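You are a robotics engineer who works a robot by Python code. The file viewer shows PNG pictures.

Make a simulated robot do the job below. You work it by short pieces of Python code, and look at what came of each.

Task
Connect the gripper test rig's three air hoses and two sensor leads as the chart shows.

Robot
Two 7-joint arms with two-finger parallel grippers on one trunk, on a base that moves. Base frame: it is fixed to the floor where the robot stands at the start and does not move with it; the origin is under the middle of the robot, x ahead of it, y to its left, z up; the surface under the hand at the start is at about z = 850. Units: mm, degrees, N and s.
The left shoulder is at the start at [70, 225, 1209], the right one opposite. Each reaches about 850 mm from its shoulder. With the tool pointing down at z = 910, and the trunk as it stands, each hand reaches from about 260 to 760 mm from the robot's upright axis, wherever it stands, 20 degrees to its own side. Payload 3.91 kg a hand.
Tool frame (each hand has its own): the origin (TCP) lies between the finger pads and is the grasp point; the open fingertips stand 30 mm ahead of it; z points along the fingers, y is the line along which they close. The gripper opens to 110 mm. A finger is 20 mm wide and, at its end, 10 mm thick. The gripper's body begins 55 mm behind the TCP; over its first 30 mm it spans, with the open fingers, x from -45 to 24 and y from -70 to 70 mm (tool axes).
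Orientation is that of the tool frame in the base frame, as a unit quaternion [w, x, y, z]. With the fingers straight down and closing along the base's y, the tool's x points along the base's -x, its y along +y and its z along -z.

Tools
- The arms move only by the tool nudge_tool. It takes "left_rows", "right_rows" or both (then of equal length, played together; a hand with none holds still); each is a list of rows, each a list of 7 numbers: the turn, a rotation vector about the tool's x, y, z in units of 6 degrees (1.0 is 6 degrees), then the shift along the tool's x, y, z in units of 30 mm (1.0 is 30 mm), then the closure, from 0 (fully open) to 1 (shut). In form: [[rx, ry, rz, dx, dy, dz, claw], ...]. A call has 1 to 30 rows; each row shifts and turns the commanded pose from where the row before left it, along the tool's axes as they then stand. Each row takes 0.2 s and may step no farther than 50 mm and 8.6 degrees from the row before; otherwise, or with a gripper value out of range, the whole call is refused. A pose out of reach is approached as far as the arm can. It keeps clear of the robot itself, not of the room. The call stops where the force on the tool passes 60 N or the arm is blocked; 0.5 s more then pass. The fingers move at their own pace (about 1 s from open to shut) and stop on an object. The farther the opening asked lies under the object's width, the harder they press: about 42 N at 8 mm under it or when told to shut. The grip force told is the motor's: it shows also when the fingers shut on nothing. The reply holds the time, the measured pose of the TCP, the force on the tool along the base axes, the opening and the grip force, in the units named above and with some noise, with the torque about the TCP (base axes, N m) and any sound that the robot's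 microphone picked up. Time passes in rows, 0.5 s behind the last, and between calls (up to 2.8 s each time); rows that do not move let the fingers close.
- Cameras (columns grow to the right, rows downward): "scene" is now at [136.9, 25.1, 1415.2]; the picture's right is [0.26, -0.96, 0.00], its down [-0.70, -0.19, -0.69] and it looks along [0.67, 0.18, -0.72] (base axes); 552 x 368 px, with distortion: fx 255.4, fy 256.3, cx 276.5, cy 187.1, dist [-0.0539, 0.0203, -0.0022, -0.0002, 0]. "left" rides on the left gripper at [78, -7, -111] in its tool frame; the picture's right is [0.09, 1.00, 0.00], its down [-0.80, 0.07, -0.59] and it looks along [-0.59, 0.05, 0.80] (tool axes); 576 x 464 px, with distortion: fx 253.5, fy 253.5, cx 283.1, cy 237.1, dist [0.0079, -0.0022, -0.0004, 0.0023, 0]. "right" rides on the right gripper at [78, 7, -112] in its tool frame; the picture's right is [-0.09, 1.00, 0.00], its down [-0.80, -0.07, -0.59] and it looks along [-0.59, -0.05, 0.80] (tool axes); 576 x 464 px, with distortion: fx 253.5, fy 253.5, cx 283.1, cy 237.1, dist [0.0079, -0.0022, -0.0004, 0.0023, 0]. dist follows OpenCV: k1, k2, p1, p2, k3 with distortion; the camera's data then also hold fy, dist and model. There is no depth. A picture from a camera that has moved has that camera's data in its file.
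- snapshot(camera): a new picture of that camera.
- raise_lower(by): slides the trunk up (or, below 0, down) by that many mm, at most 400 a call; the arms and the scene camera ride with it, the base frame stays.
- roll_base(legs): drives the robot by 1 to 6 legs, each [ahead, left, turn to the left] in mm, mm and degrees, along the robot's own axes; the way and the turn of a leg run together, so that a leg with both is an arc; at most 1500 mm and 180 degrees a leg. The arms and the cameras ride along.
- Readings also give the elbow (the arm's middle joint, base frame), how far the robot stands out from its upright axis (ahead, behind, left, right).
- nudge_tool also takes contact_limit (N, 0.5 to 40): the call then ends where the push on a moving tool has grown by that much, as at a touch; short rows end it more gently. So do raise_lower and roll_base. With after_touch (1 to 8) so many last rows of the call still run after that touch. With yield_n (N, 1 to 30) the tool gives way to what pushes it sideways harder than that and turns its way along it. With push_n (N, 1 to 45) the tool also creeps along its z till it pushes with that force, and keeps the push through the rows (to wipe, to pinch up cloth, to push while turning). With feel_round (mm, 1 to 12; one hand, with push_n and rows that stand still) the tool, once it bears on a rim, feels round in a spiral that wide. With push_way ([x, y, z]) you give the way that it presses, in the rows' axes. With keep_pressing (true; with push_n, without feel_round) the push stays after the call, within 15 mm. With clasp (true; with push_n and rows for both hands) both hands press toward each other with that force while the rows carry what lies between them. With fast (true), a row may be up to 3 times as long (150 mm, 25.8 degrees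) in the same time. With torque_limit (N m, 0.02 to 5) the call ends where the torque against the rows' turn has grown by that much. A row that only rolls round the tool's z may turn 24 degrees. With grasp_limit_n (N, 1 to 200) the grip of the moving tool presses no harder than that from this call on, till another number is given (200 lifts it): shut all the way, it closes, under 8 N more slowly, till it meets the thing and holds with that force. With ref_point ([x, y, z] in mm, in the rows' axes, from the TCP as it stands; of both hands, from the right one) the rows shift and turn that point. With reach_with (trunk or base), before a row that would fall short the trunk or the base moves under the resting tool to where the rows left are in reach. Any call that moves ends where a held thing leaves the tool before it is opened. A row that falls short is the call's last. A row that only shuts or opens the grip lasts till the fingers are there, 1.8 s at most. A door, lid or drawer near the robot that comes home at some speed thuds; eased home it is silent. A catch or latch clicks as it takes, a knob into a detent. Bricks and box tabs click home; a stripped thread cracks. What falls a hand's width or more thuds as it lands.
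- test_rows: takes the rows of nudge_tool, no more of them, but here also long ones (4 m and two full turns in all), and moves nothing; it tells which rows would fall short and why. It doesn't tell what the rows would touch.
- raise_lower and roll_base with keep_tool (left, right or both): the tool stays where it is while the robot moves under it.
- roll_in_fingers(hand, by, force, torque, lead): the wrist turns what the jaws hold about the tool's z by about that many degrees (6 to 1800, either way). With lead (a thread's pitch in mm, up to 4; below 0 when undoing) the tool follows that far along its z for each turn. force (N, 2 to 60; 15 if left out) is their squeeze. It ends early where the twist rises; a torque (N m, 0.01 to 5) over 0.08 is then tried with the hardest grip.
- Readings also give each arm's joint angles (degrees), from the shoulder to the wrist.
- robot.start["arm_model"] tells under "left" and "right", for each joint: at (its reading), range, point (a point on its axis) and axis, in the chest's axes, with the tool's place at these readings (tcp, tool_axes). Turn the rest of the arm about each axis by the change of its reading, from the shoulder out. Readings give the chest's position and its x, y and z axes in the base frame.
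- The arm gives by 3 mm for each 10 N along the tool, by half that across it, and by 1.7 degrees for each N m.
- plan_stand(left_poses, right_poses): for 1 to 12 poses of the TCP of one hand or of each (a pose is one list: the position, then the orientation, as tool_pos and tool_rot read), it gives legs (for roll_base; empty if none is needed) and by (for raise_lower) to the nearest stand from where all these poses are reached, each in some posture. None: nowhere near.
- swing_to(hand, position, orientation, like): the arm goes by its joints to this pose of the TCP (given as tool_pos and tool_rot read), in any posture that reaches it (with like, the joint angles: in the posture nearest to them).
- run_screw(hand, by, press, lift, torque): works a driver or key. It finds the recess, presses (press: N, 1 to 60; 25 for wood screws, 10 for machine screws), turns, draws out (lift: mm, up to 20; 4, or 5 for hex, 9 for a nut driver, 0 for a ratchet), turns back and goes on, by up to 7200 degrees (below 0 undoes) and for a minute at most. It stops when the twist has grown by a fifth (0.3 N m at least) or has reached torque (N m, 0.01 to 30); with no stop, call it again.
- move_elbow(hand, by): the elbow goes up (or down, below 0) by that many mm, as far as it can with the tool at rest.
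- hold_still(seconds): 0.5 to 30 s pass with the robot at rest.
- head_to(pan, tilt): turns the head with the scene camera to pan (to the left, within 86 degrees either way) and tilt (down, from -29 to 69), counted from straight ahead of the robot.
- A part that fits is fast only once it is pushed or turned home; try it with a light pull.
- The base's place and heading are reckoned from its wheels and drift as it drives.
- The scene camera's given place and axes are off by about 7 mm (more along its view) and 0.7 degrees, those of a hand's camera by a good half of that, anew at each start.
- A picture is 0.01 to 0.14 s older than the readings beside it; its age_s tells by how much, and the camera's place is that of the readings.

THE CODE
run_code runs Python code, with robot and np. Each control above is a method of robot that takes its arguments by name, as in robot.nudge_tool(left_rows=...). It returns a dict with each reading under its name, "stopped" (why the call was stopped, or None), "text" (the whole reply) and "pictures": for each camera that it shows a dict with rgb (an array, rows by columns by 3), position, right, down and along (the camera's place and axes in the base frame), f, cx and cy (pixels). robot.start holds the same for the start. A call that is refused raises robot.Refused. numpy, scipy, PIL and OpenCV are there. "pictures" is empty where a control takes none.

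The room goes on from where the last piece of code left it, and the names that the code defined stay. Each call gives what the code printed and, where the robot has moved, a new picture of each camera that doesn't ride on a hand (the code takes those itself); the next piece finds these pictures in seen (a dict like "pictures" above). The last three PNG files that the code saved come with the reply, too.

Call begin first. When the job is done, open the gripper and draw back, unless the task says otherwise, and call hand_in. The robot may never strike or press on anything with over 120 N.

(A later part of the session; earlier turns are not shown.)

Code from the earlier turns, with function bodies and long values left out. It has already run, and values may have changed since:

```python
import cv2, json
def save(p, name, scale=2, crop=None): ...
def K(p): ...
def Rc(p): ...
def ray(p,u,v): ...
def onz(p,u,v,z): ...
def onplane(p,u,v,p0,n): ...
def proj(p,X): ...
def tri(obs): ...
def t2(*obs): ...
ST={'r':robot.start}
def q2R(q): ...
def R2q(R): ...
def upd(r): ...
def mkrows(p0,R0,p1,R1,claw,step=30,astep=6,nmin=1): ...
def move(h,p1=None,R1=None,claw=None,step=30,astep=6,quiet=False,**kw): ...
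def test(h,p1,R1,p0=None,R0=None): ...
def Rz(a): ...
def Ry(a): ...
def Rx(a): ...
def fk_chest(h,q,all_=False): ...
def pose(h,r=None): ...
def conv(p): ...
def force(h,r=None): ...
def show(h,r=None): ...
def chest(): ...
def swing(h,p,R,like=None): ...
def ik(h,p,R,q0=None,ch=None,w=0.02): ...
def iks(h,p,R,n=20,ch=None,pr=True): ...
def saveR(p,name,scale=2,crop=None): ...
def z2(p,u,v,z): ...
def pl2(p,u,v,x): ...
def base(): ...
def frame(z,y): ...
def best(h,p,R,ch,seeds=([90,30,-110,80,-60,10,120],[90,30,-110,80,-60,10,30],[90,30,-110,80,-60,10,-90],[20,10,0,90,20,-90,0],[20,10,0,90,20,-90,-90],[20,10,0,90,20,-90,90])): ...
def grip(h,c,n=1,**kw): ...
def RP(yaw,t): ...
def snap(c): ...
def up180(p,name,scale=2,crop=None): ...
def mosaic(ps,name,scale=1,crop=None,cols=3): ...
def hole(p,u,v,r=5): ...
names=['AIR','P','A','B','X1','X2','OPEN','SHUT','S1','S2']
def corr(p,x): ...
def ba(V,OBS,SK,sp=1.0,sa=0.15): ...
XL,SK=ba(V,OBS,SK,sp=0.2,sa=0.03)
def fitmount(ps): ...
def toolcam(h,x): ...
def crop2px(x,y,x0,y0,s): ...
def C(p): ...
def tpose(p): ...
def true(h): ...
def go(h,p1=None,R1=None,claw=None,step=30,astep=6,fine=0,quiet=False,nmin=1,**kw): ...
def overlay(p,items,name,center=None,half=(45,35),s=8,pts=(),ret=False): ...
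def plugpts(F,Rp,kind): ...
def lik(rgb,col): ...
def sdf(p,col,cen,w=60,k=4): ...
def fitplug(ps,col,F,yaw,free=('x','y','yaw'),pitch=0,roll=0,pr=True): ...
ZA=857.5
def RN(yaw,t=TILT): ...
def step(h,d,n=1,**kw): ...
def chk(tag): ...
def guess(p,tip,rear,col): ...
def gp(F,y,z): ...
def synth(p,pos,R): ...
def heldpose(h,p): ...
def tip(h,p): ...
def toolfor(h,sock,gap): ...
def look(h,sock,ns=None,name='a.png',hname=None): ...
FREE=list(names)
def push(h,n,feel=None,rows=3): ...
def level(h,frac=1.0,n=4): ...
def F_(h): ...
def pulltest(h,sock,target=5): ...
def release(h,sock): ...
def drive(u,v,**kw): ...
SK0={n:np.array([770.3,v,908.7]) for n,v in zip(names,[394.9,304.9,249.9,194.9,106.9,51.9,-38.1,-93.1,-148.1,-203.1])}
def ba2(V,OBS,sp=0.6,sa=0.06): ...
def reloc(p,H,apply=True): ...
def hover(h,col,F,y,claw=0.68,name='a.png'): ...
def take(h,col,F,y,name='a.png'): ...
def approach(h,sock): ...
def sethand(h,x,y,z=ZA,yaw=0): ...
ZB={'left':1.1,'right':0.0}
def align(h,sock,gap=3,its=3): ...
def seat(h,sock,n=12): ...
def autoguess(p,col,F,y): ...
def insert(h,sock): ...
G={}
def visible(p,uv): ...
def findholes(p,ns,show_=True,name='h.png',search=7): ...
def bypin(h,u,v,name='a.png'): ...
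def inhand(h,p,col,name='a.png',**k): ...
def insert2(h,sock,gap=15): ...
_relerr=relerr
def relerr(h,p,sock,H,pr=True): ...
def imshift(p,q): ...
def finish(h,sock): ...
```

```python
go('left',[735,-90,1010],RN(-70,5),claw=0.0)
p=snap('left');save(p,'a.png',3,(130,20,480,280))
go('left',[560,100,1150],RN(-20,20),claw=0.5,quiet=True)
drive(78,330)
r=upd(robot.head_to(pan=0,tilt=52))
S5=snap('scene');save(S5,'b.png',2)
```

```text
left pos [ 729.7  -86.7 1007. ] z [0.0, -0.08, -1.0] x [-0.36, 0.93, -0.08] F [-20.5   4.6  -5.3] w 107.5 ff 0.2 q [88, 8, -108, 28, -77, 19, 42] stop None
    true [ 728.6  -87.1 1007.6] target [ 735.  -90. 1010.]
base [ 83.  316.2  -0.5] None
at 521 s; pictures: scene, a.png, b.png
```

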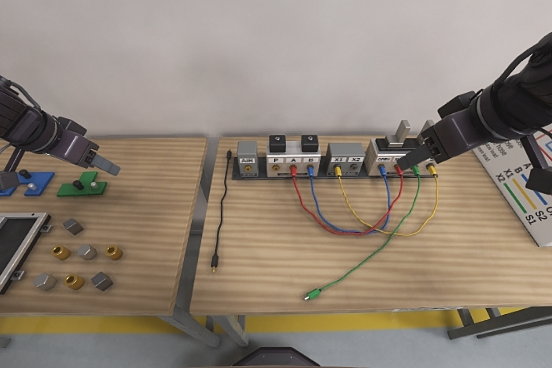

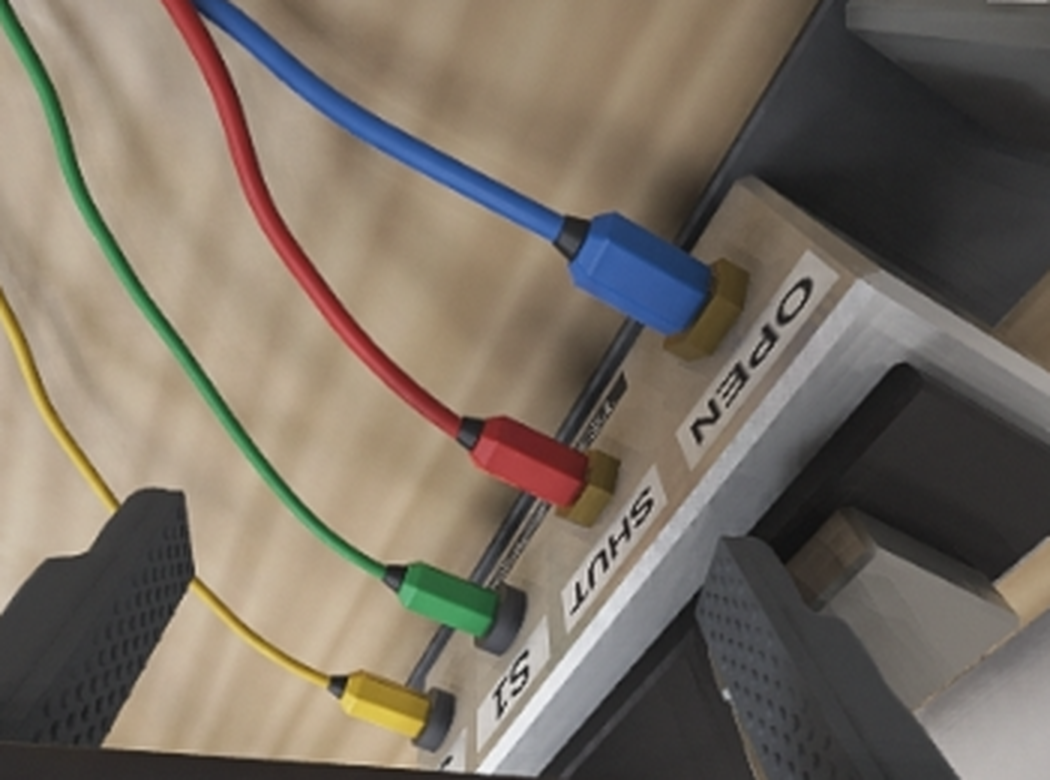

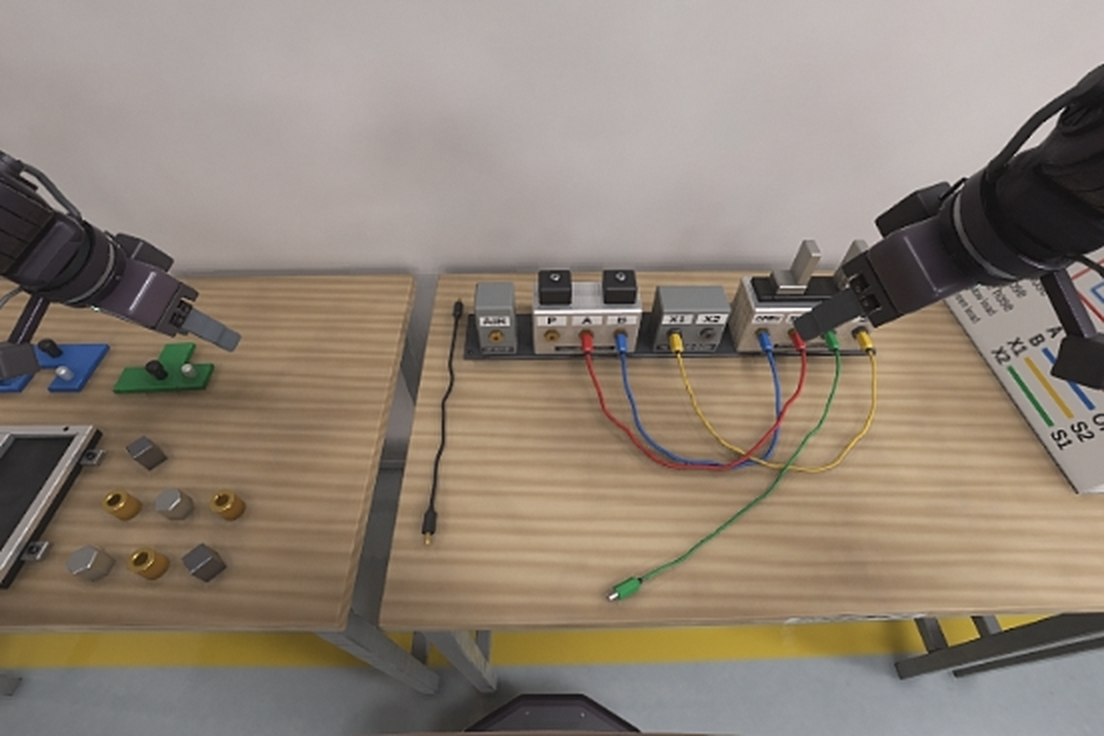

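```python
G['green']=guess(S5,(607/2,600/2),(644/2,579/2),'green');print(G['green'])
go('right',[600,200,1080],RN(10,20),claw=0.5,quiet=True)
go('right',[660,220,990],RN(0,30),claw=0.5)
p=snap('right');H=findholes(p,FREE,search=12);save(p,'b.png',1.5,(0,50,576,300));reloc(p,H)
F,y=G['green']
go('right',[520,200,1010],RN(60),claw=0.735,quiet=True)
r=test('right',gp(F,y,960),RN(y))
```

```text
(array([386.1, 236.1, 857.5]), np.float64(116.85787285663265))
right pos [662.6 220.5 987.8] z [0.5, -0.0, -0.87] x [-0.87, -0.0, -0.5] F [-0.7 -1.2  0.1] w 55.6 ff 0.1 q [94, 26, -114, 93, -54, -25, 154] stop None
    true [662.9 219.8 986.9] target [660. 220. 990.]
rig offset [-2.36, 1.55, -0.22, 0.27] res px [0.05, -0.05, -0.05, 0.16, -0.0, -0.08]
every row is in reach
at 528 s; pictures: scene, h.png, b.png
```

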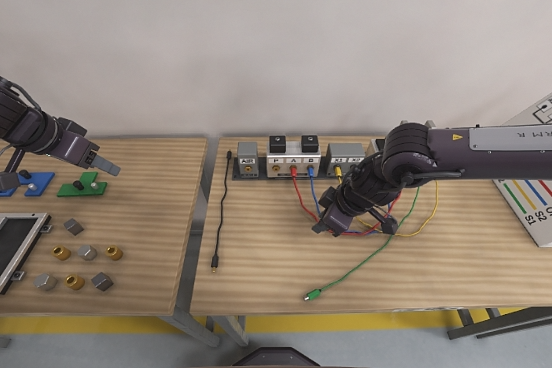

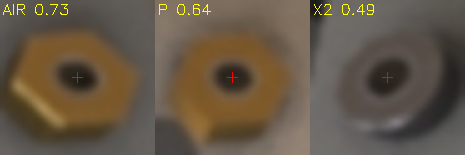

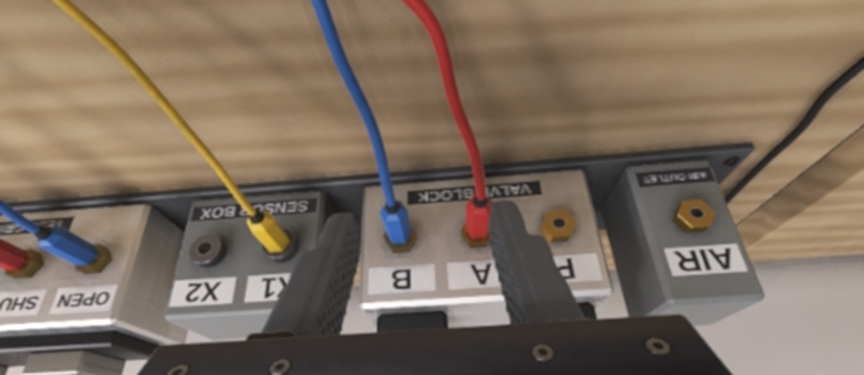

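```python
go('right',gp(F,y,960),RN(y));pA=snap('right')
F=autoguess(pA,'green',F,y);F,y,s=fitplug([pA],'green',F,y)
F,y=hover('right','green',F,y,claw=0.735)
```

```text
right pos [397.6 215.3 961.3] z [-0.16, 0.3, -0.94] x [0.42, -0.84, -0.34] F [-0.3 -0.6 -0.2] w 29.6 ff 0.0 q [99, 44, -126, 125, -46, 2, 47] stop None
    true [396.9 215.1 959.5] target [397.2 214.2 960. ]
green {'x': 388.75, 'y': 231.45, 'yaw': 115.65} med res 0.30 px
green {'x': 388.43, 'y': 230.58, 'yaw': 116.24} med res 0.52 px
right pos [398.4 208.8 903.2] z [-0.15, 0.31, -0.94] x [0.42, -0.84, -0.34] F [ 0.1 -0.1 -0.9] w 29.6 ff 0.0 q [87, 44, -125, 118, -43, -3, 39] stop None
    true [397.6 207.9 902.8] target [399.3 208.6 905. ]
green {'x': 389.37, 'y': 229.92, 'yaw': 115.29} med res 0.57 px
crop origin 199 129 scale 4
at 533 s; pictures: scene, a.png
```

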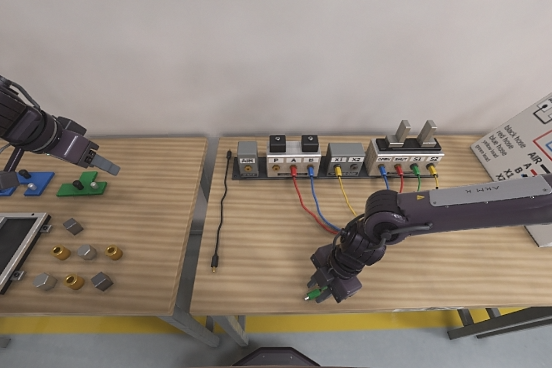

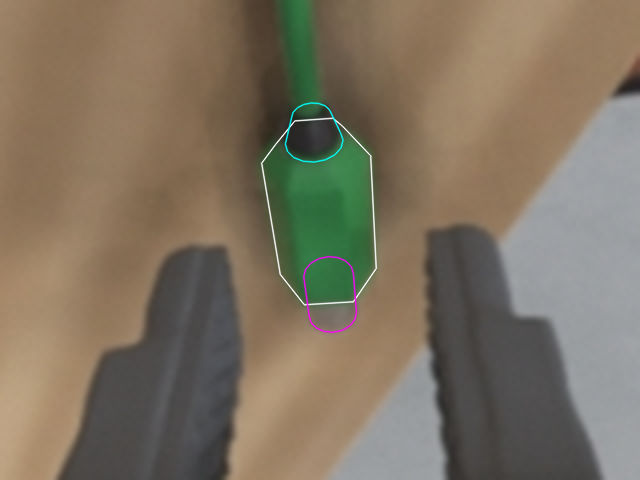

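```python
take('right','green',F,y)
if 14<ST['r']['right_grip_width']<18:
    go('right',[490,170,985],RN(80),step=15,astep=4,quiet=True)
    go('right',[620,80,990],RN(25),step=15,astep=4)
    e=approach('right','X2')
```

```text
touch True [400.  208.9 880.8]
right pos [401.3 210.3 882.6] z [-0.15, 0.31, -0.94] x [0.4, -0.85, -0.34] F [ 0.3  0.2 -0.1] w 16.5 ff 41.9 q [84, 42, -126, 114, -42, -3, 38] stop None
right pos [400.4 209.3 911.8] z [-0.15, 0.31, -0.94] x [0.4, -0.85, -0.34] F [ 0.6 -0.2  0.2] w 16.5 ff 42.1 q [88, 45, -124, 118, -45, -2, 41] stop None
green {'x': 24.39} med res 1.14 px
crop origin 242 169 scale 7
right pos [621.   80.5 988.1] z [0.31, 0.15, -0.94] x [-0.85, -0.4, -0.34] F [ 0.9 -0.3 -0.2] w 16.5 ff 42.4 q [94, 54, -112, 101, -52, -8, 108] stop None
    true [620.2  79.6 988.9] target [620.  80. 990.]
right pos [720.8  52.8 934.9] z [0.34, 0.0, -0.94] x [-0.94, -0.01, -0.34] F [-1.  -0.2  0. ] w 16.5 ff 42.0 q [84, 37, -109, 69, -50, -8, 122] stop None
    true [718.7  51.5 933.2] target [718.5  54.1 932.6]
rig shift [-0.57, 0.94, -0.93, 0.27, 0.0] maxres 0.01 hole - tip [13.42, 3.57, -1.28]
at 548 s; pictures: scene, a.png, b.png, h.png
```

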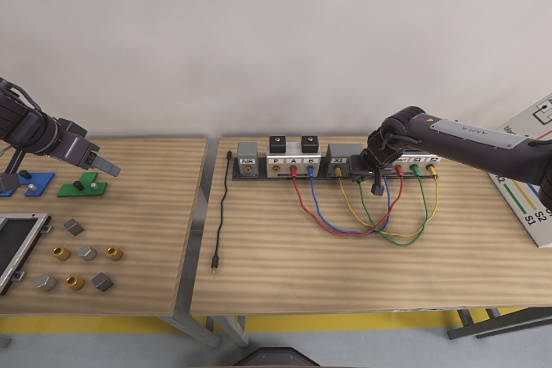

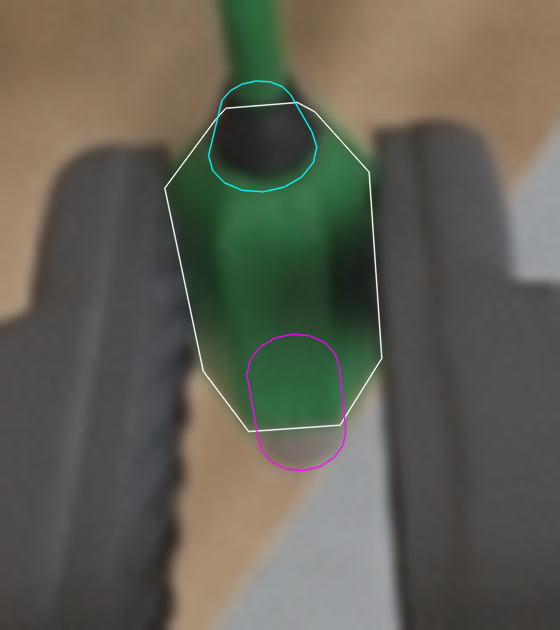

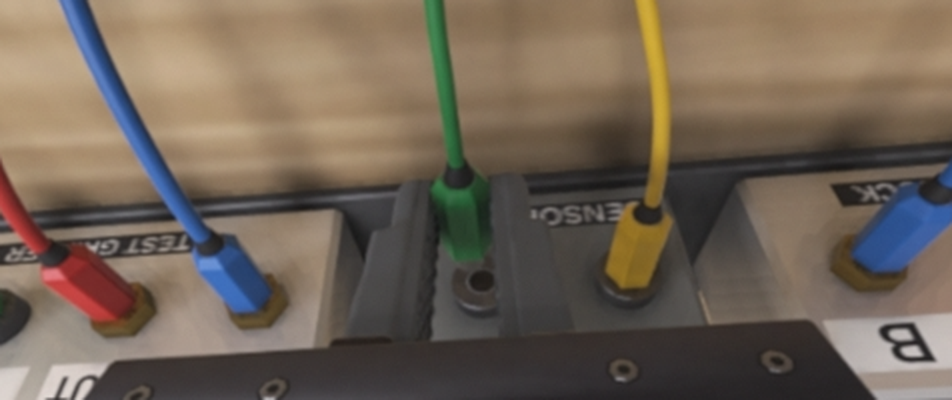

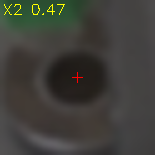

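```python
sethand('right',23.6,-0.9)
insert2('right','X2')
```

```text
rig shift [-0.54, 0.93, -0.88, 0.27, -0.0] maxres 0.01 hole - tip [14.24, 3.56, -1.23]
  used ['X2']
crop origin 243 180 scale 7
rig shift [-0.92, 1.03, -1.59, 0.27, 0.0] maxres 0.01 hole - tip [14.18, 0.14, 0.35]
  used ['X2']
crop origin 243 180 scale 7
rig shift [-0.17, 1.22, -0.36, 0.27, 0.0] maxres 0.01 hole - tip [15.59, -0.26, 0.11]
  used ['X2']
crop origin 243 180 scale 7
no holes; by readings hole - tip [ 2.6 -2.4  0. ]
  used []
crop origin 243 180 scale 7
right pos [737.2  57.4 934. ] z [0.34, 0.0, -0.94] x [-0.94, -0.01, -0.34] F [ 1.   2.  -1.1] w 16.5 ff 41.9 q [83, 34, -108, 64, -51, -6, 120] stop stopped in row 10 (right hand): the force on the tool changed by as much as was asked; the commanded pose now lies on the row's line, as far along as the tool got
no holes; by readings hole - tip [-3.1 -1.4 -1.4]
  used []
crop origin 243 180 scale 7
at 553 s; pictures: scene, a.png, b.png
```

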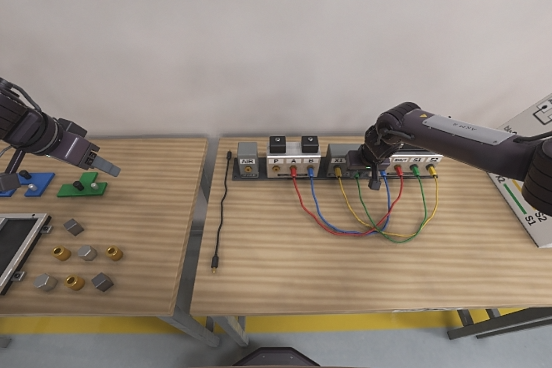

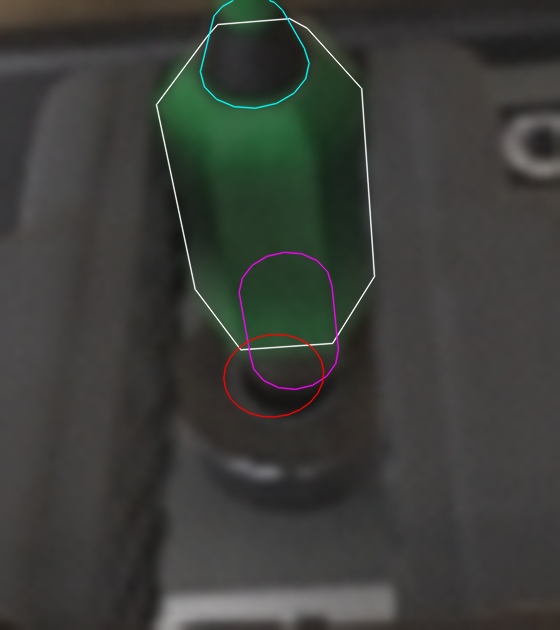

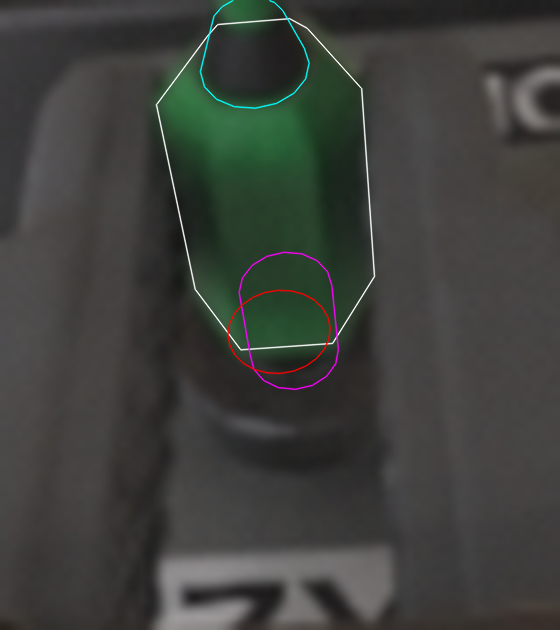

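```python
ok=seat('right','X2')
```

```text
right pos [742.3  56.7 935.3] z [0.32, -0.0, -0.95] x [-0.95, 0.0, -0.32] F [-1.8  0.1  1.3] w 16.5 ff 42.1 q [81, 32, -104, 59, -53, -6, 118] stop stopped in row 3 (right hand): it sank and bears again, or is held from two sides; the commanded pose is now the measured one
   >> heard: snap
   >> ["right joints allow a turn about the tool's z of: [240.0, -310.0]", 'the right tool went since the first touch: [4.6, 2.0, 0.3]']
no holes; by readings hole - tip [-8.9 -2.  -1.2]
  used []
right pos [742.4  55.9 934.3] z [0.34, 0.0, -0.94] x [-0.94, -0.01, -0.34] F [-2.8  1.4  2.7] w 16.5 ff 41.9 q [81, 33, -104, 61, -52, -7, 117] stop None
no holes; by readings hole - tip [-8.8 -2.9  0.1]
  used []
right pos [743.5  55.5 933.7] z [0.33, 0.0, -0.95] x [-0.95, -0.01, -0.33] F [-18.    1.2   4.8] w 16.5 ff 41.6 q [81, 31, -104, 58, -53, -6, 116] stop None
no holes; by readings hole - tip [-10.6  -1.3  -0.7]
  used []
crop origin 243 180 scale 7
at 574 s; pictures: scene, a.png
```

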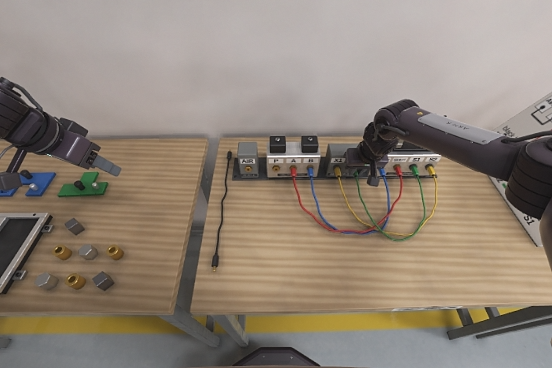

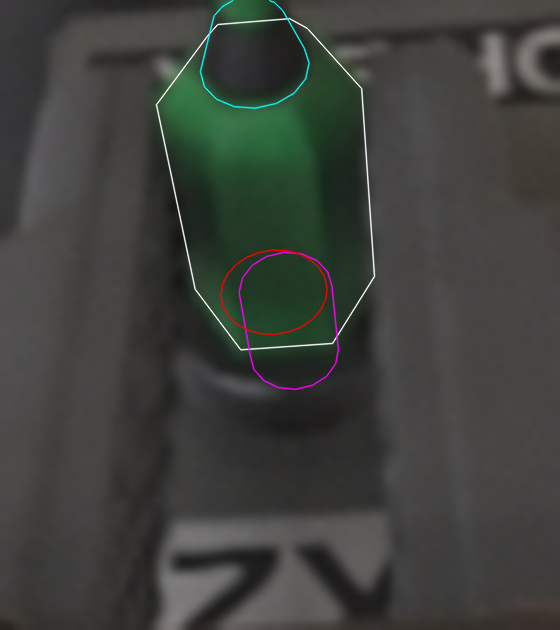

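```python
if finish('right','X2'):
    go('right',[620,60,1090],RN(20,20),claw=0.5,quiet=True)
    go('right',[500,70,1240],RN(25,25),claw=0.5,quiet=True)
    drive(80,200)
    go('left',[620,370,1050],RN(-10),claw=0.5,quiet=True)
    go('left',[670,350,970],RN(-5,30),claw=0.5)
    p=snap('left');H=findholes(p,FREE,search=12);save(p,'b.png',1.5,(0,50,576,300));print(H)
    if len(H)==2: reloc(p,H)
    r=test('left',[520,465,960],RN(-179))
```

```text
right pos [743.5  55.5 933.7] z [0.33, 0.0, -0.95] x [-0.95, -0.01, -0.33] F [-18.    1.2   4.8] w 16.5 ff 41.6 q [81, 31, -104, 58, -53, -6, 116] stop None
shift by pressing px [-0.019999999552965164, 0.009999999776482582]
pull [ 6.1 -1.   0.4]
no holes; by readings hole - tip [-9.4 -1.9 -0.4]
  used []
shift by pulling px [0.05000000074505806, 0.41999998688697815] (0.75 px a mm)
before opening [ 1.8 -0.6  1.7]
right pos [742.5  55.8 931.3] z [0.34, 0.0, -0.94] x [-0.94, -0.01, -0.34] F [ 0.3  0.1 -1.3] w 33.1 ff 0.1 q [80, 34, -104, 61, -52, -8, 117] stop None
right pos [720.6  57.  975.4] z [0.35, 0.0, -0.94] x [-0.94, -0.01, -0.35] F [ 0.2  1.2 -0.1] w 33.1 ff 0.0 q [84, 40, -101, 73, -57, -11, 121] stop None
    true [721.3  56.3 973.3] target [719.   55.8 973.6]
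base [ 79.5 202.3  -0.7] None
left pos [670.8 349.6 967.4] z [0.5, -0.05, -0.87] x [-0.86, 0.07, -0.5] F [ 0.3 -0.1  0.4] w 54.8 ff 0.1 q [83, 39, -105, 93, -49, -28, 133] stop None
    true [670.3 350.2 968.1] target [670. 350. 970.]
{'AIR': (array([330., 224.]), np.float64(0.03735698796082504)), 'P': (array([244.2, 218.1]), np.float64(0.8725487337421327))}
rig offset [11.66, 3.39, -5.42, -2.23] res px [0.3, -0.25, -0.32, 0.61]
every row is in reach
at 594 s; pictures: scene, a.png, h.png, b.png
```

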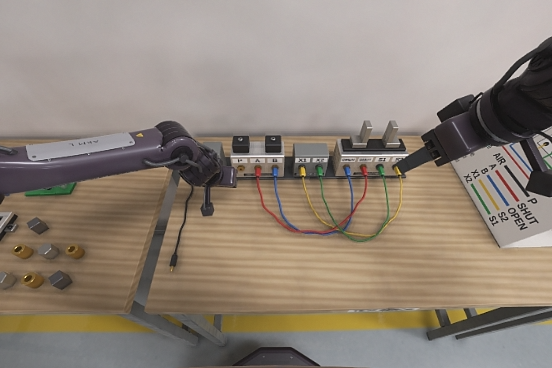

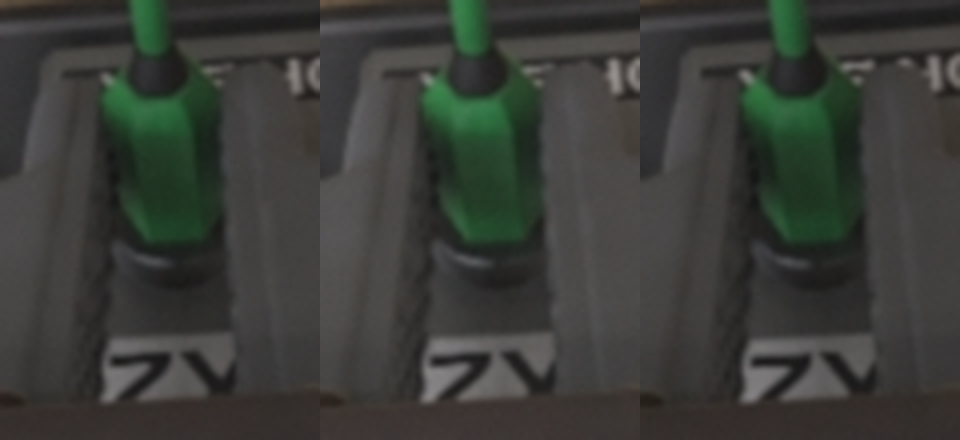

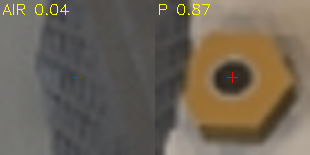

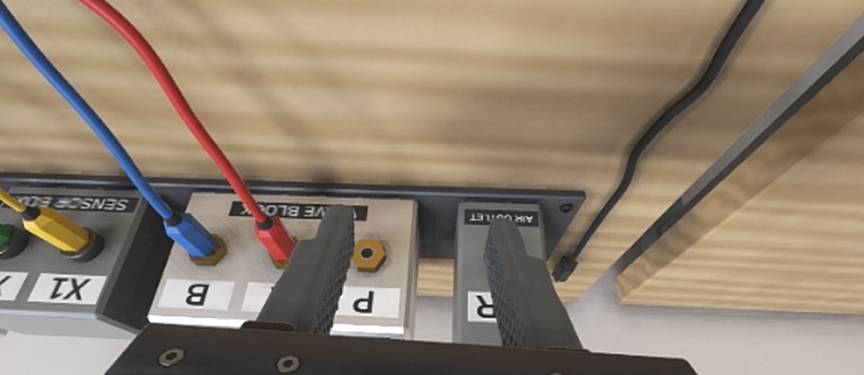

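```python
for n in names: SK[n]=SK0[n]+[-2,1,0]
grip('left',0.0,1)
p=snap('left');H=findholes(p,FREE,search=10);print(H);reloc(p,H)
go('left',[560,440,1000],RN(-90),claw=0.6,quiet=True)
go('left',[505,467,960],RN(-179),claw=0.6)
pA=snap('left');save(pA,'a.png',2,(100,0,476,280))
```

```text
left pos [671.2 349.8 967.8] z [0.5, -0.04, -0.87] x [-0.86, 0.07, -0.5] F [-0.6 -0.4  0.5] w 110.3 ff 0.1 q [83, 39, -105, 93, -49, -28, 133] stop None
{'AIR': (array([335.7, 221.5]), np.float64(0.8513945907714218)), 'P': (array([243.8, 218.1]), np.float64(0.8647917480132872))}
rig offset [-1.62, 4.95, -0.39, 0.18] res px [0.06, 0.08, -0.06, -0.04]
left pos [505.6 464.5 957.4] z [-0.34, -0.01, -0.94] x [0.94, 0.01, -0.34] F [ 0.1  0.7 -0.3] w 43.8 ff 0.0 q [102, 40, -131, 92, -69, 23, -41] stop None
    true [505.  466.4 958.5] target [505. 467. 960.]
at 602 s; pictures: scene, h.png, a.png
```

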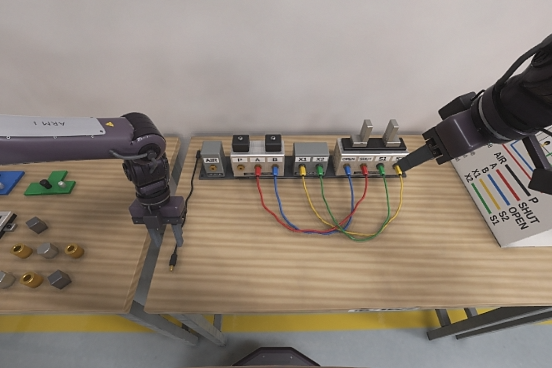

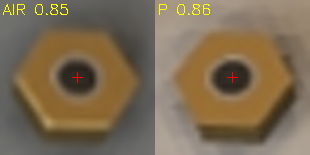

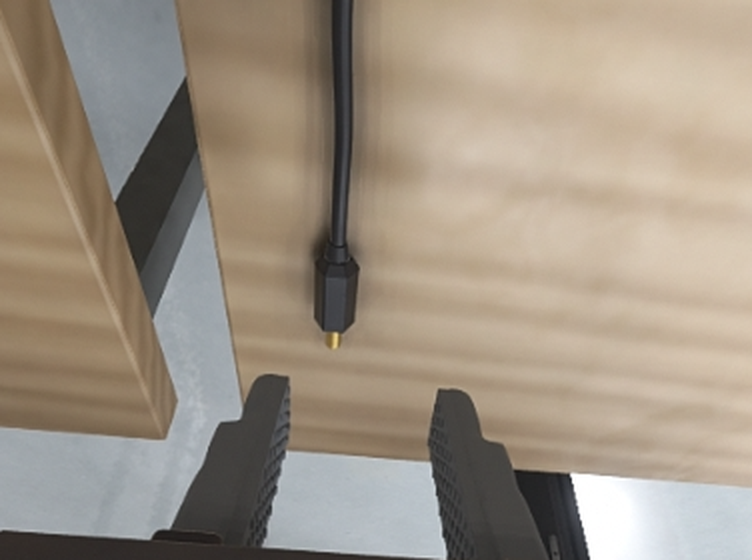

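```python
_lik=lik
def lik(rgb,col):
    if col=='black': return 92-rgb[...,0].astype(np.float32)
    return _lik(rgb,col)
F,y=guess(pA,(100+333/2,345/2),(100+339/2,243/2),'black');print(F,y)
if y>0: y-=360
F,y,s=fitplug([pA],'black',F,y)
F,y=hover('left','black',F,y,claw=0.70)
```

```text
[468.3 476.5 857.5] -179.96169285935937
black {'x': 468.0, 'y': 476.98, 'yaw': -178.87} med res 0.26 px
black {'x': 468.86, 'y': 476.59, 'yaw': -179.52} med res 0.28 px
left pos [492.8 479.  904.3] z [-0.34, -0.0, -0.94] x [0.94, 0.01, -0.34] F [ 1.  -0.5  0.5] w 32.9 ff 0.0 q [91, 42, -127, 88, -68, 16, -45] stop None
    true [491.6 479.1 904.8] target [493.4 476.8 905. ]
black {'x': 466.83, 'y': 477.55, 'yaw': -180.57} med res 0.26 px
crop origin 200 130 scale 4
at 605 s; pictures: scene, a.png
```

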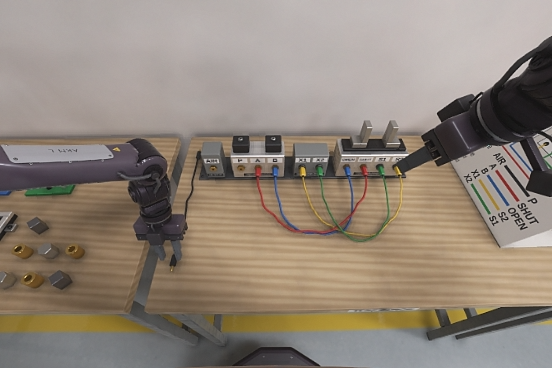

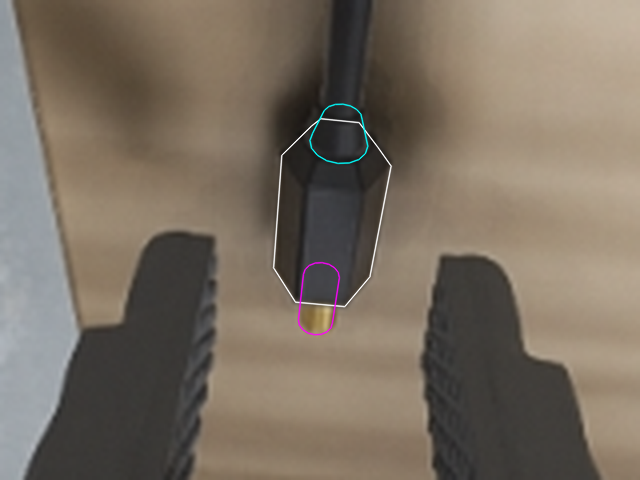

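```python
F=np.array([467.5,477.2,ZA]);y=-180.0
take('left','black',F,y)
if 14<ST['r']['left_grip_width']<18:
    r=test('left',[310,470,935],RN(-175))
    if 'every row' in r['text']:
        go('left',[310,470,935],RN(-175),step=10,contact_limit=5)
        r=test('left',[270,360,935],RN(-150))
```

```text
touch True [493.1 476.7 882.9]
left pos [493.2 474.7 881. ] z [-0.35, 0.0, -0.94] x [0.94, -0.0, -0.35] F [ 0.1 -1.5  0.9] w 16.1 ff 41.9 q [86, 40, -124, 83, -68, 15, -47] stop None
left pos [493.7 475.2 910.9] z [-0.35, 0.0, -0.94] x [0.94, -0.0, -0.35] F [-0.   0.5 -0.1] w 16.1 ff 42.1 q [89, 42, -123, 87, -71, 15, -46] stop None
black {'x': 25.85} med res 1.01 px
crop origin 238 173 scale 7
every row is in reach
left pos [312.6 468.2 933.1] z [-0.34, -0.04, -0.94] x [0.94, 0.08, -0.34] F [-0.4 -0.4 -1.4] w 16.1 ff 41.5 q [88, 68, -124, 126, -70, -4, -30] stop None
    true [310.8 470.4 934.2] target [310. 470. 935.]
every row is in reach
at 618 s; pictures: scene, a.png
```

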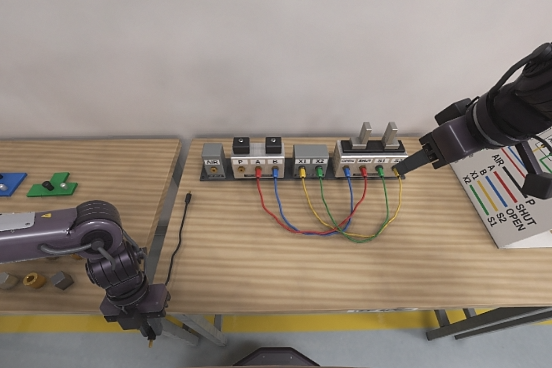

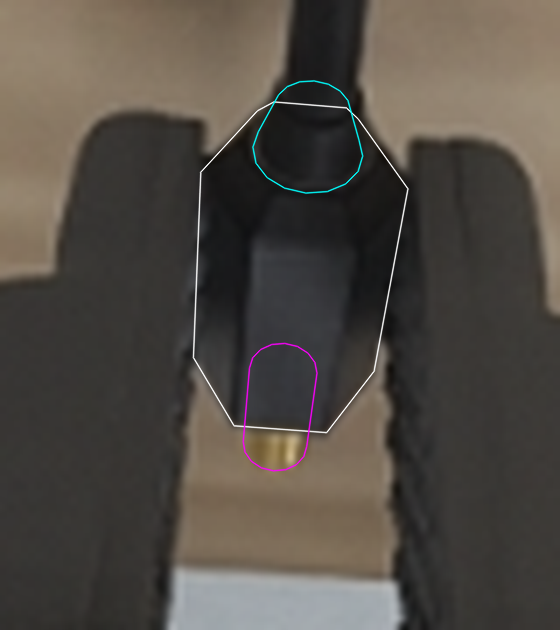

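```python
go('left',[310,330,940],RN(-150),step=12,astep=4,contact_limit=5)
r=test('left',[385,130,940],RN(-120))
if 'every row' in r['text']: go('left',[385,130,940],RN(-120),step=12,astep=4,contact_limit=5)
S5=snap('scene');save(S5,'b.png',2)
```

```text
left pos [309.2 329.6 939.9] z [-0.3, -0.16, -0.94] x [0.82, 0.47, -0.34] F [-0.8 -0.7 -0.1] w 16.1 ff 42.2 q [84, 48, -117, 130, -61, -4, 17] stop None
    true [307.8 329.4 939.8] target [310. 330. 940.]
every row is in reach
left pos [388.  130.6 941.3] z [-0.17, -0.3, -0.94] x [0.47, 0.81, -0.34] F [-0.2 -0.3 -0.2] w 16.1 ff 41.9 q [77, 16, -104, 106, -59, -7, 56] stop None
    true [387.2 130.2 941.9] target [385. 130. 940.]
at 634 s; pictures: scene, b.png
```

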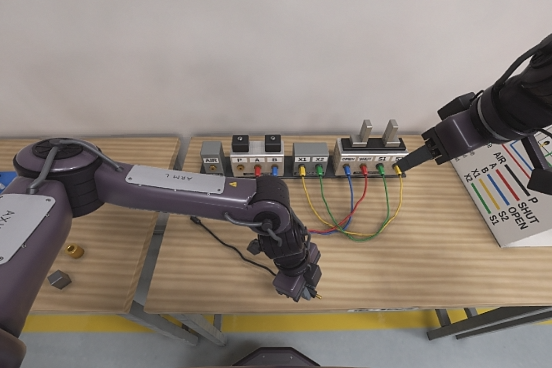

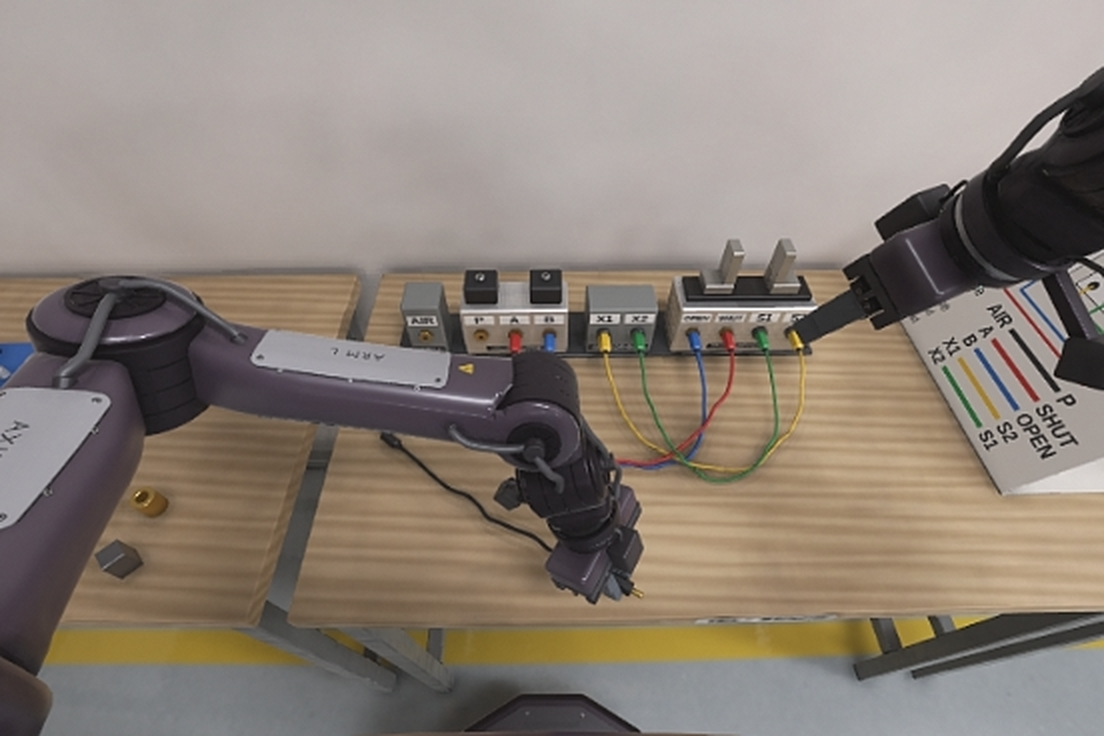

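```python
go('left',[460,150,975],RN(-65),step=12,astep=4,quiet=True)
go('left',[570,220,990],RN(-20),step=12,astep=4,quiet=True)
go('left',[640,300,965],RN(0),step=12,astep=4)
sethand('left',25.6,1.15)
e=approach('left','P')
```

```text
left pos [640.7 302.2 966.2] z [0.35, 0.0, -0.94] x [-0.94, -0.0, -0.35] F [-0.4  0.7  0. ] w 16.1 ff 42.4 q [75, 29, -90, 87, -70, -30, 143] stop None
    true [640.3 300.  967. ] target [640. 300. 965.]
left pos [716.8 309.7 933.3] z [0.34, -0.0, -0.94] x [-0.94, -0.0, -0.34] F [ 0.4 -0.3 -0.5] w 16.1 ff 42.6 q [74, 21, -91, 64, -61, -23, 127] stop None
    true [716.8 310.6 934.5] target [715.2 308.5 932.4]
rig shift [-1.05, 1.35, 1.81, 0.2, 0.02] maxres 0.03 hole - tip [11.47, -0.6, -0.28]
at 646 s; pictures: scene, b.png, h.png
```

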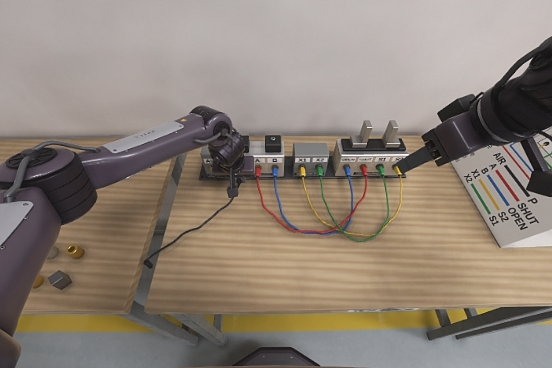

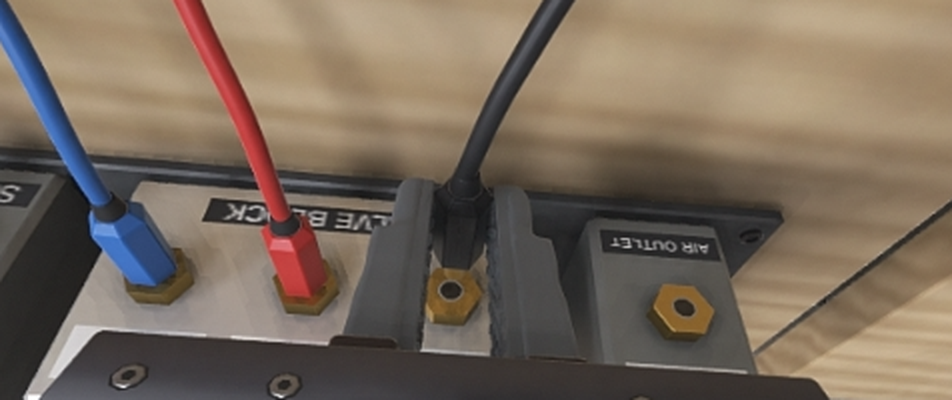

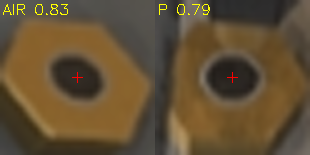

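```python
S5=snap('scene');save(S5,'b.png',6,(120,170,270,300))
print(onz(S5,148,263,ZA),onz(S5,160,251,853),onz(S5,195,228,853),onz(S5,147,305,850),onz(S5,186,150,850))
```

```text
[475.9 551.8 857.5] [513.2 529.8 853. ] [587.  442.8 853. ] [369.  526.5 850. ] [923.2 541.7 850. ]
at 649 s; pictures: b.png
```

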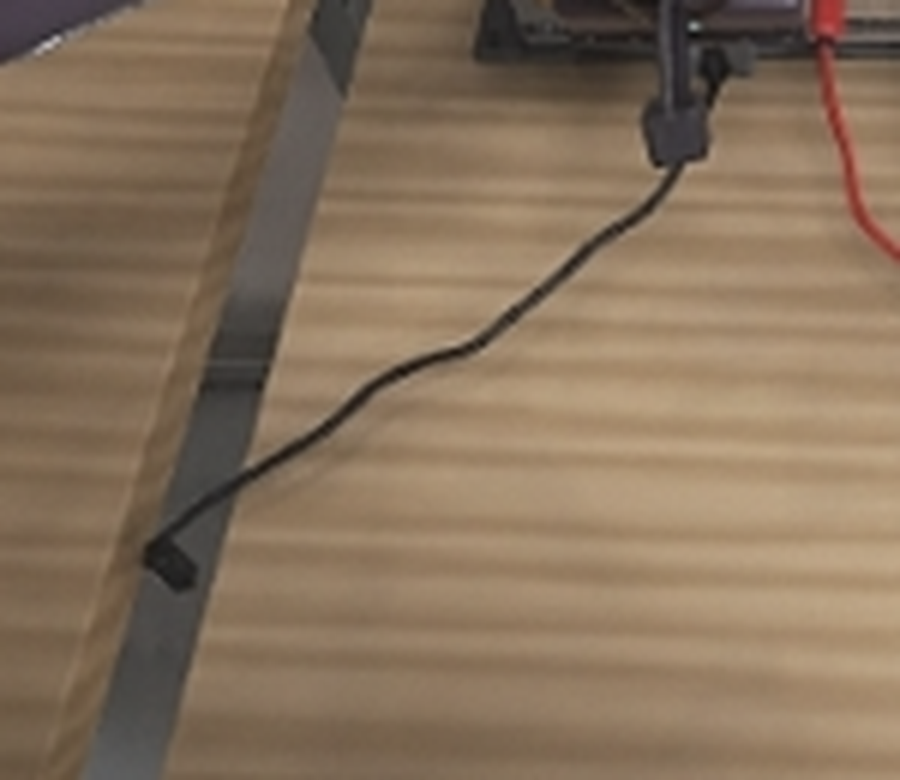

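```python
go('left',[680,300,960],RN(0),step=8,contact_limit=4,quiet=True)
go('left',[670,260,1080],RN(0),step=8,contact_limit=4)
S5=snap('scene');save(S5,'a.png',4,(110,120,330,320))
go('left',[650,220,1150],RN(0),step=8,contact_limit=4)
S5=snap('scene');save(S5,'b.png',4,(110,120,330,320))
```

```text
left pos [ 671.1  258.8 1078.5] z [0.34, 0.01, -0.94] x [-0.94, 0.0, -0.34] F [-0.2  0.2 -0.3] w 16.1 ff 42.3 q [94, 20, -96, 82, -77, -13, 152] stop None
    true [ 669.2  259.  1078. ] target [ 670.  260. 1080.]
left pos [ 650.5  220.1 1151.7] z [0.34, -0.0, -0.94] x [-0.94, 0.0, -0.34] F [-0.7  0.3 -0.6] w 16.1 ff 42.1 q [111, 14, -105, 86, -75, 2, 162] stop None
    true [ 649.9  219.3 1152.4] target [ 650.  220. 1150.]
at 662 s; pictures: scene, a.png, b.png
```

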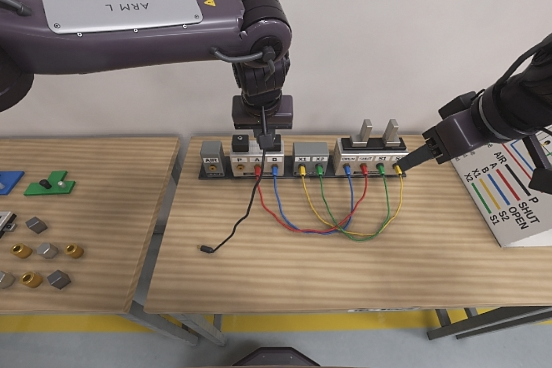

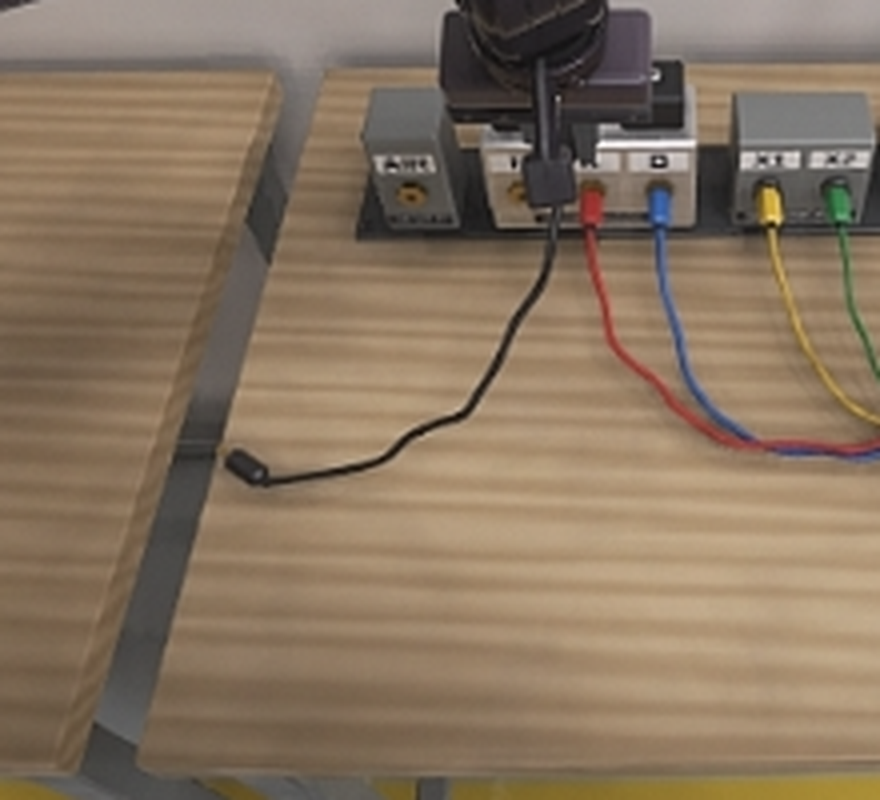

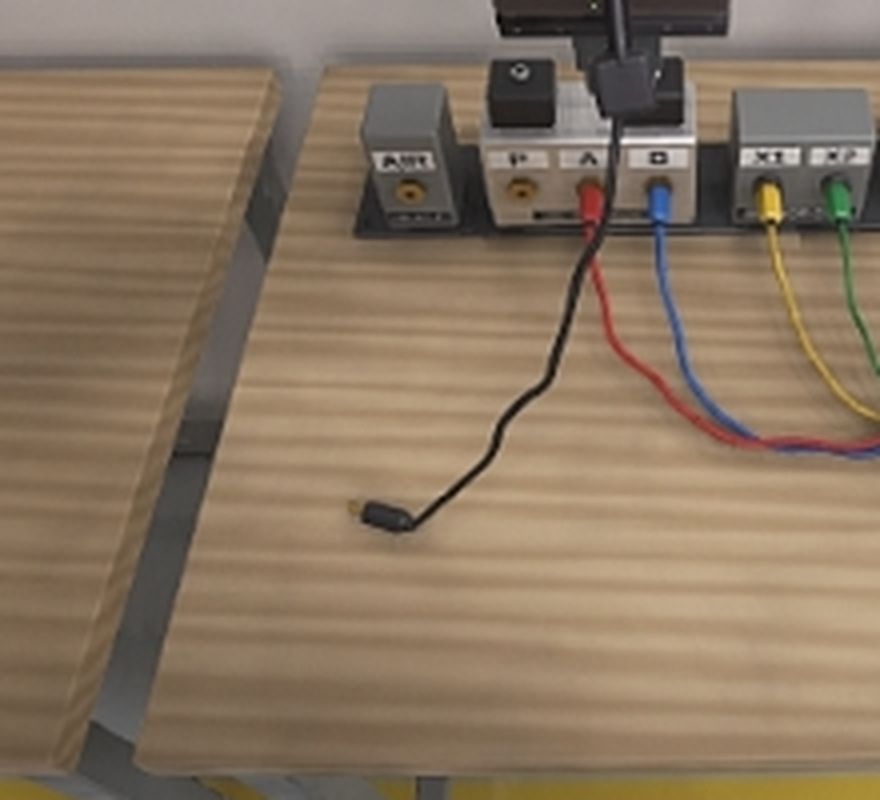

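```python
go('right',[480,130,1060],RN(80,35),claw=0.0)
pA=snap('right');save(pA,'a.png',2,(50,0,526,290))
pB=snap('left');save(pB,'b.png',1.5)
```

```text
right pos [ 480.8  132.9 1059.9] z [0.1, 0.56, -0.82] x [-0.14, -0.81, -0.57] F [ 0.3 -0.7 -0.5] w 109.7 ff 0.0 q [105, 55, -119, 126, -38, 4, 79] stop None
    true [ 480.1  132.3 1058.2] target [ 480.  130. 1060.]
at 665 s; pictures: scene, a.png, b.png
```

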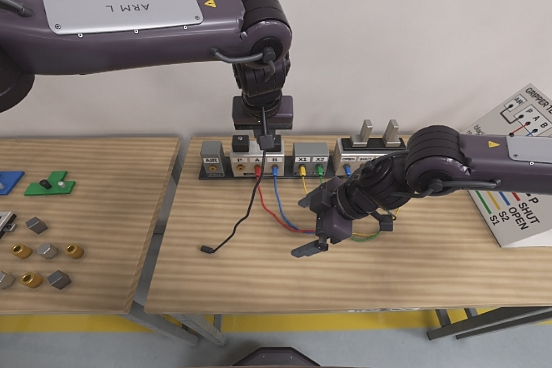

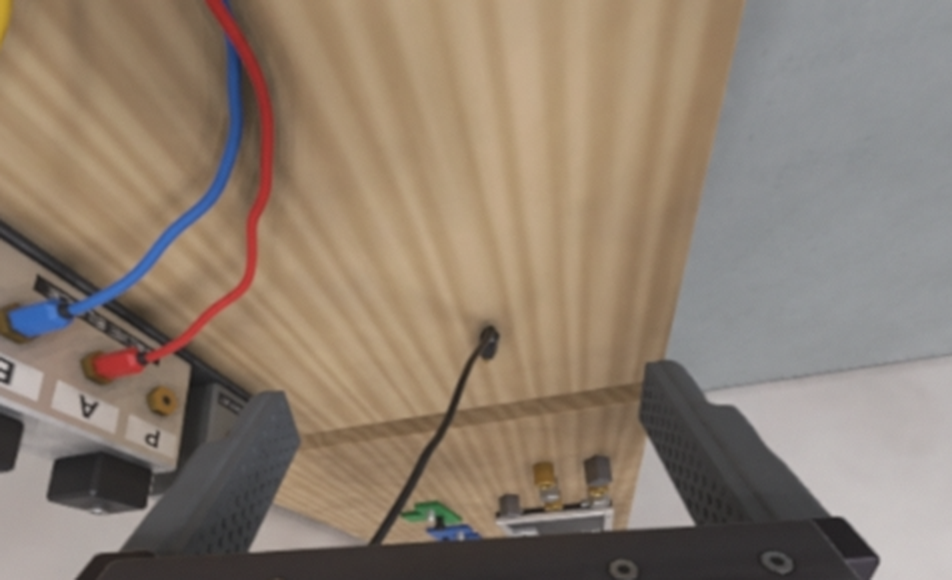

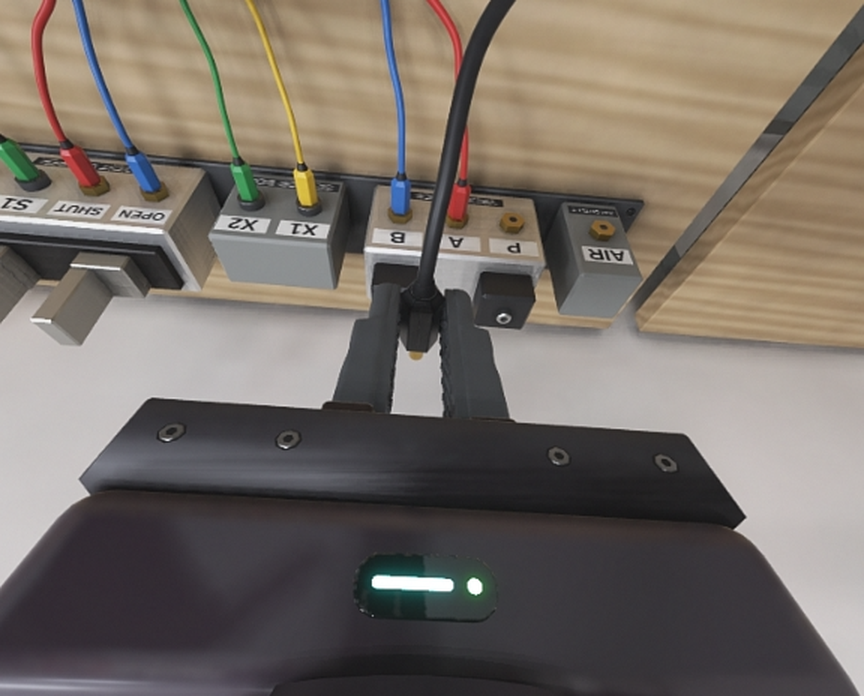

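```python
go('right',[500,-40,1240],RN(25,25),claw=0.5,quiet=True)
ps=[]
for q in([680,340,1140],[690,345,1060],[690,330,1000],[686,312,950]):
    go('left',q,RN(0),step=8,contact_limit=4,quiet=True);ps.append(snap('scene'))
show('left')
mosaic(ps,'a.png',2.5,(110,120,330,330),2)
```

```text
left pos [685.2 311.1 948.3] z [0.35, 0.0, -0.94] x [-0.94, -0.0, -0.35] F [-0.3  0.3  0.2] w 16.1 ff 41.8 q [91, 22, -117, 78, -53, -11, 148] stop None
at 682 s; pictures: scene, a.png
```

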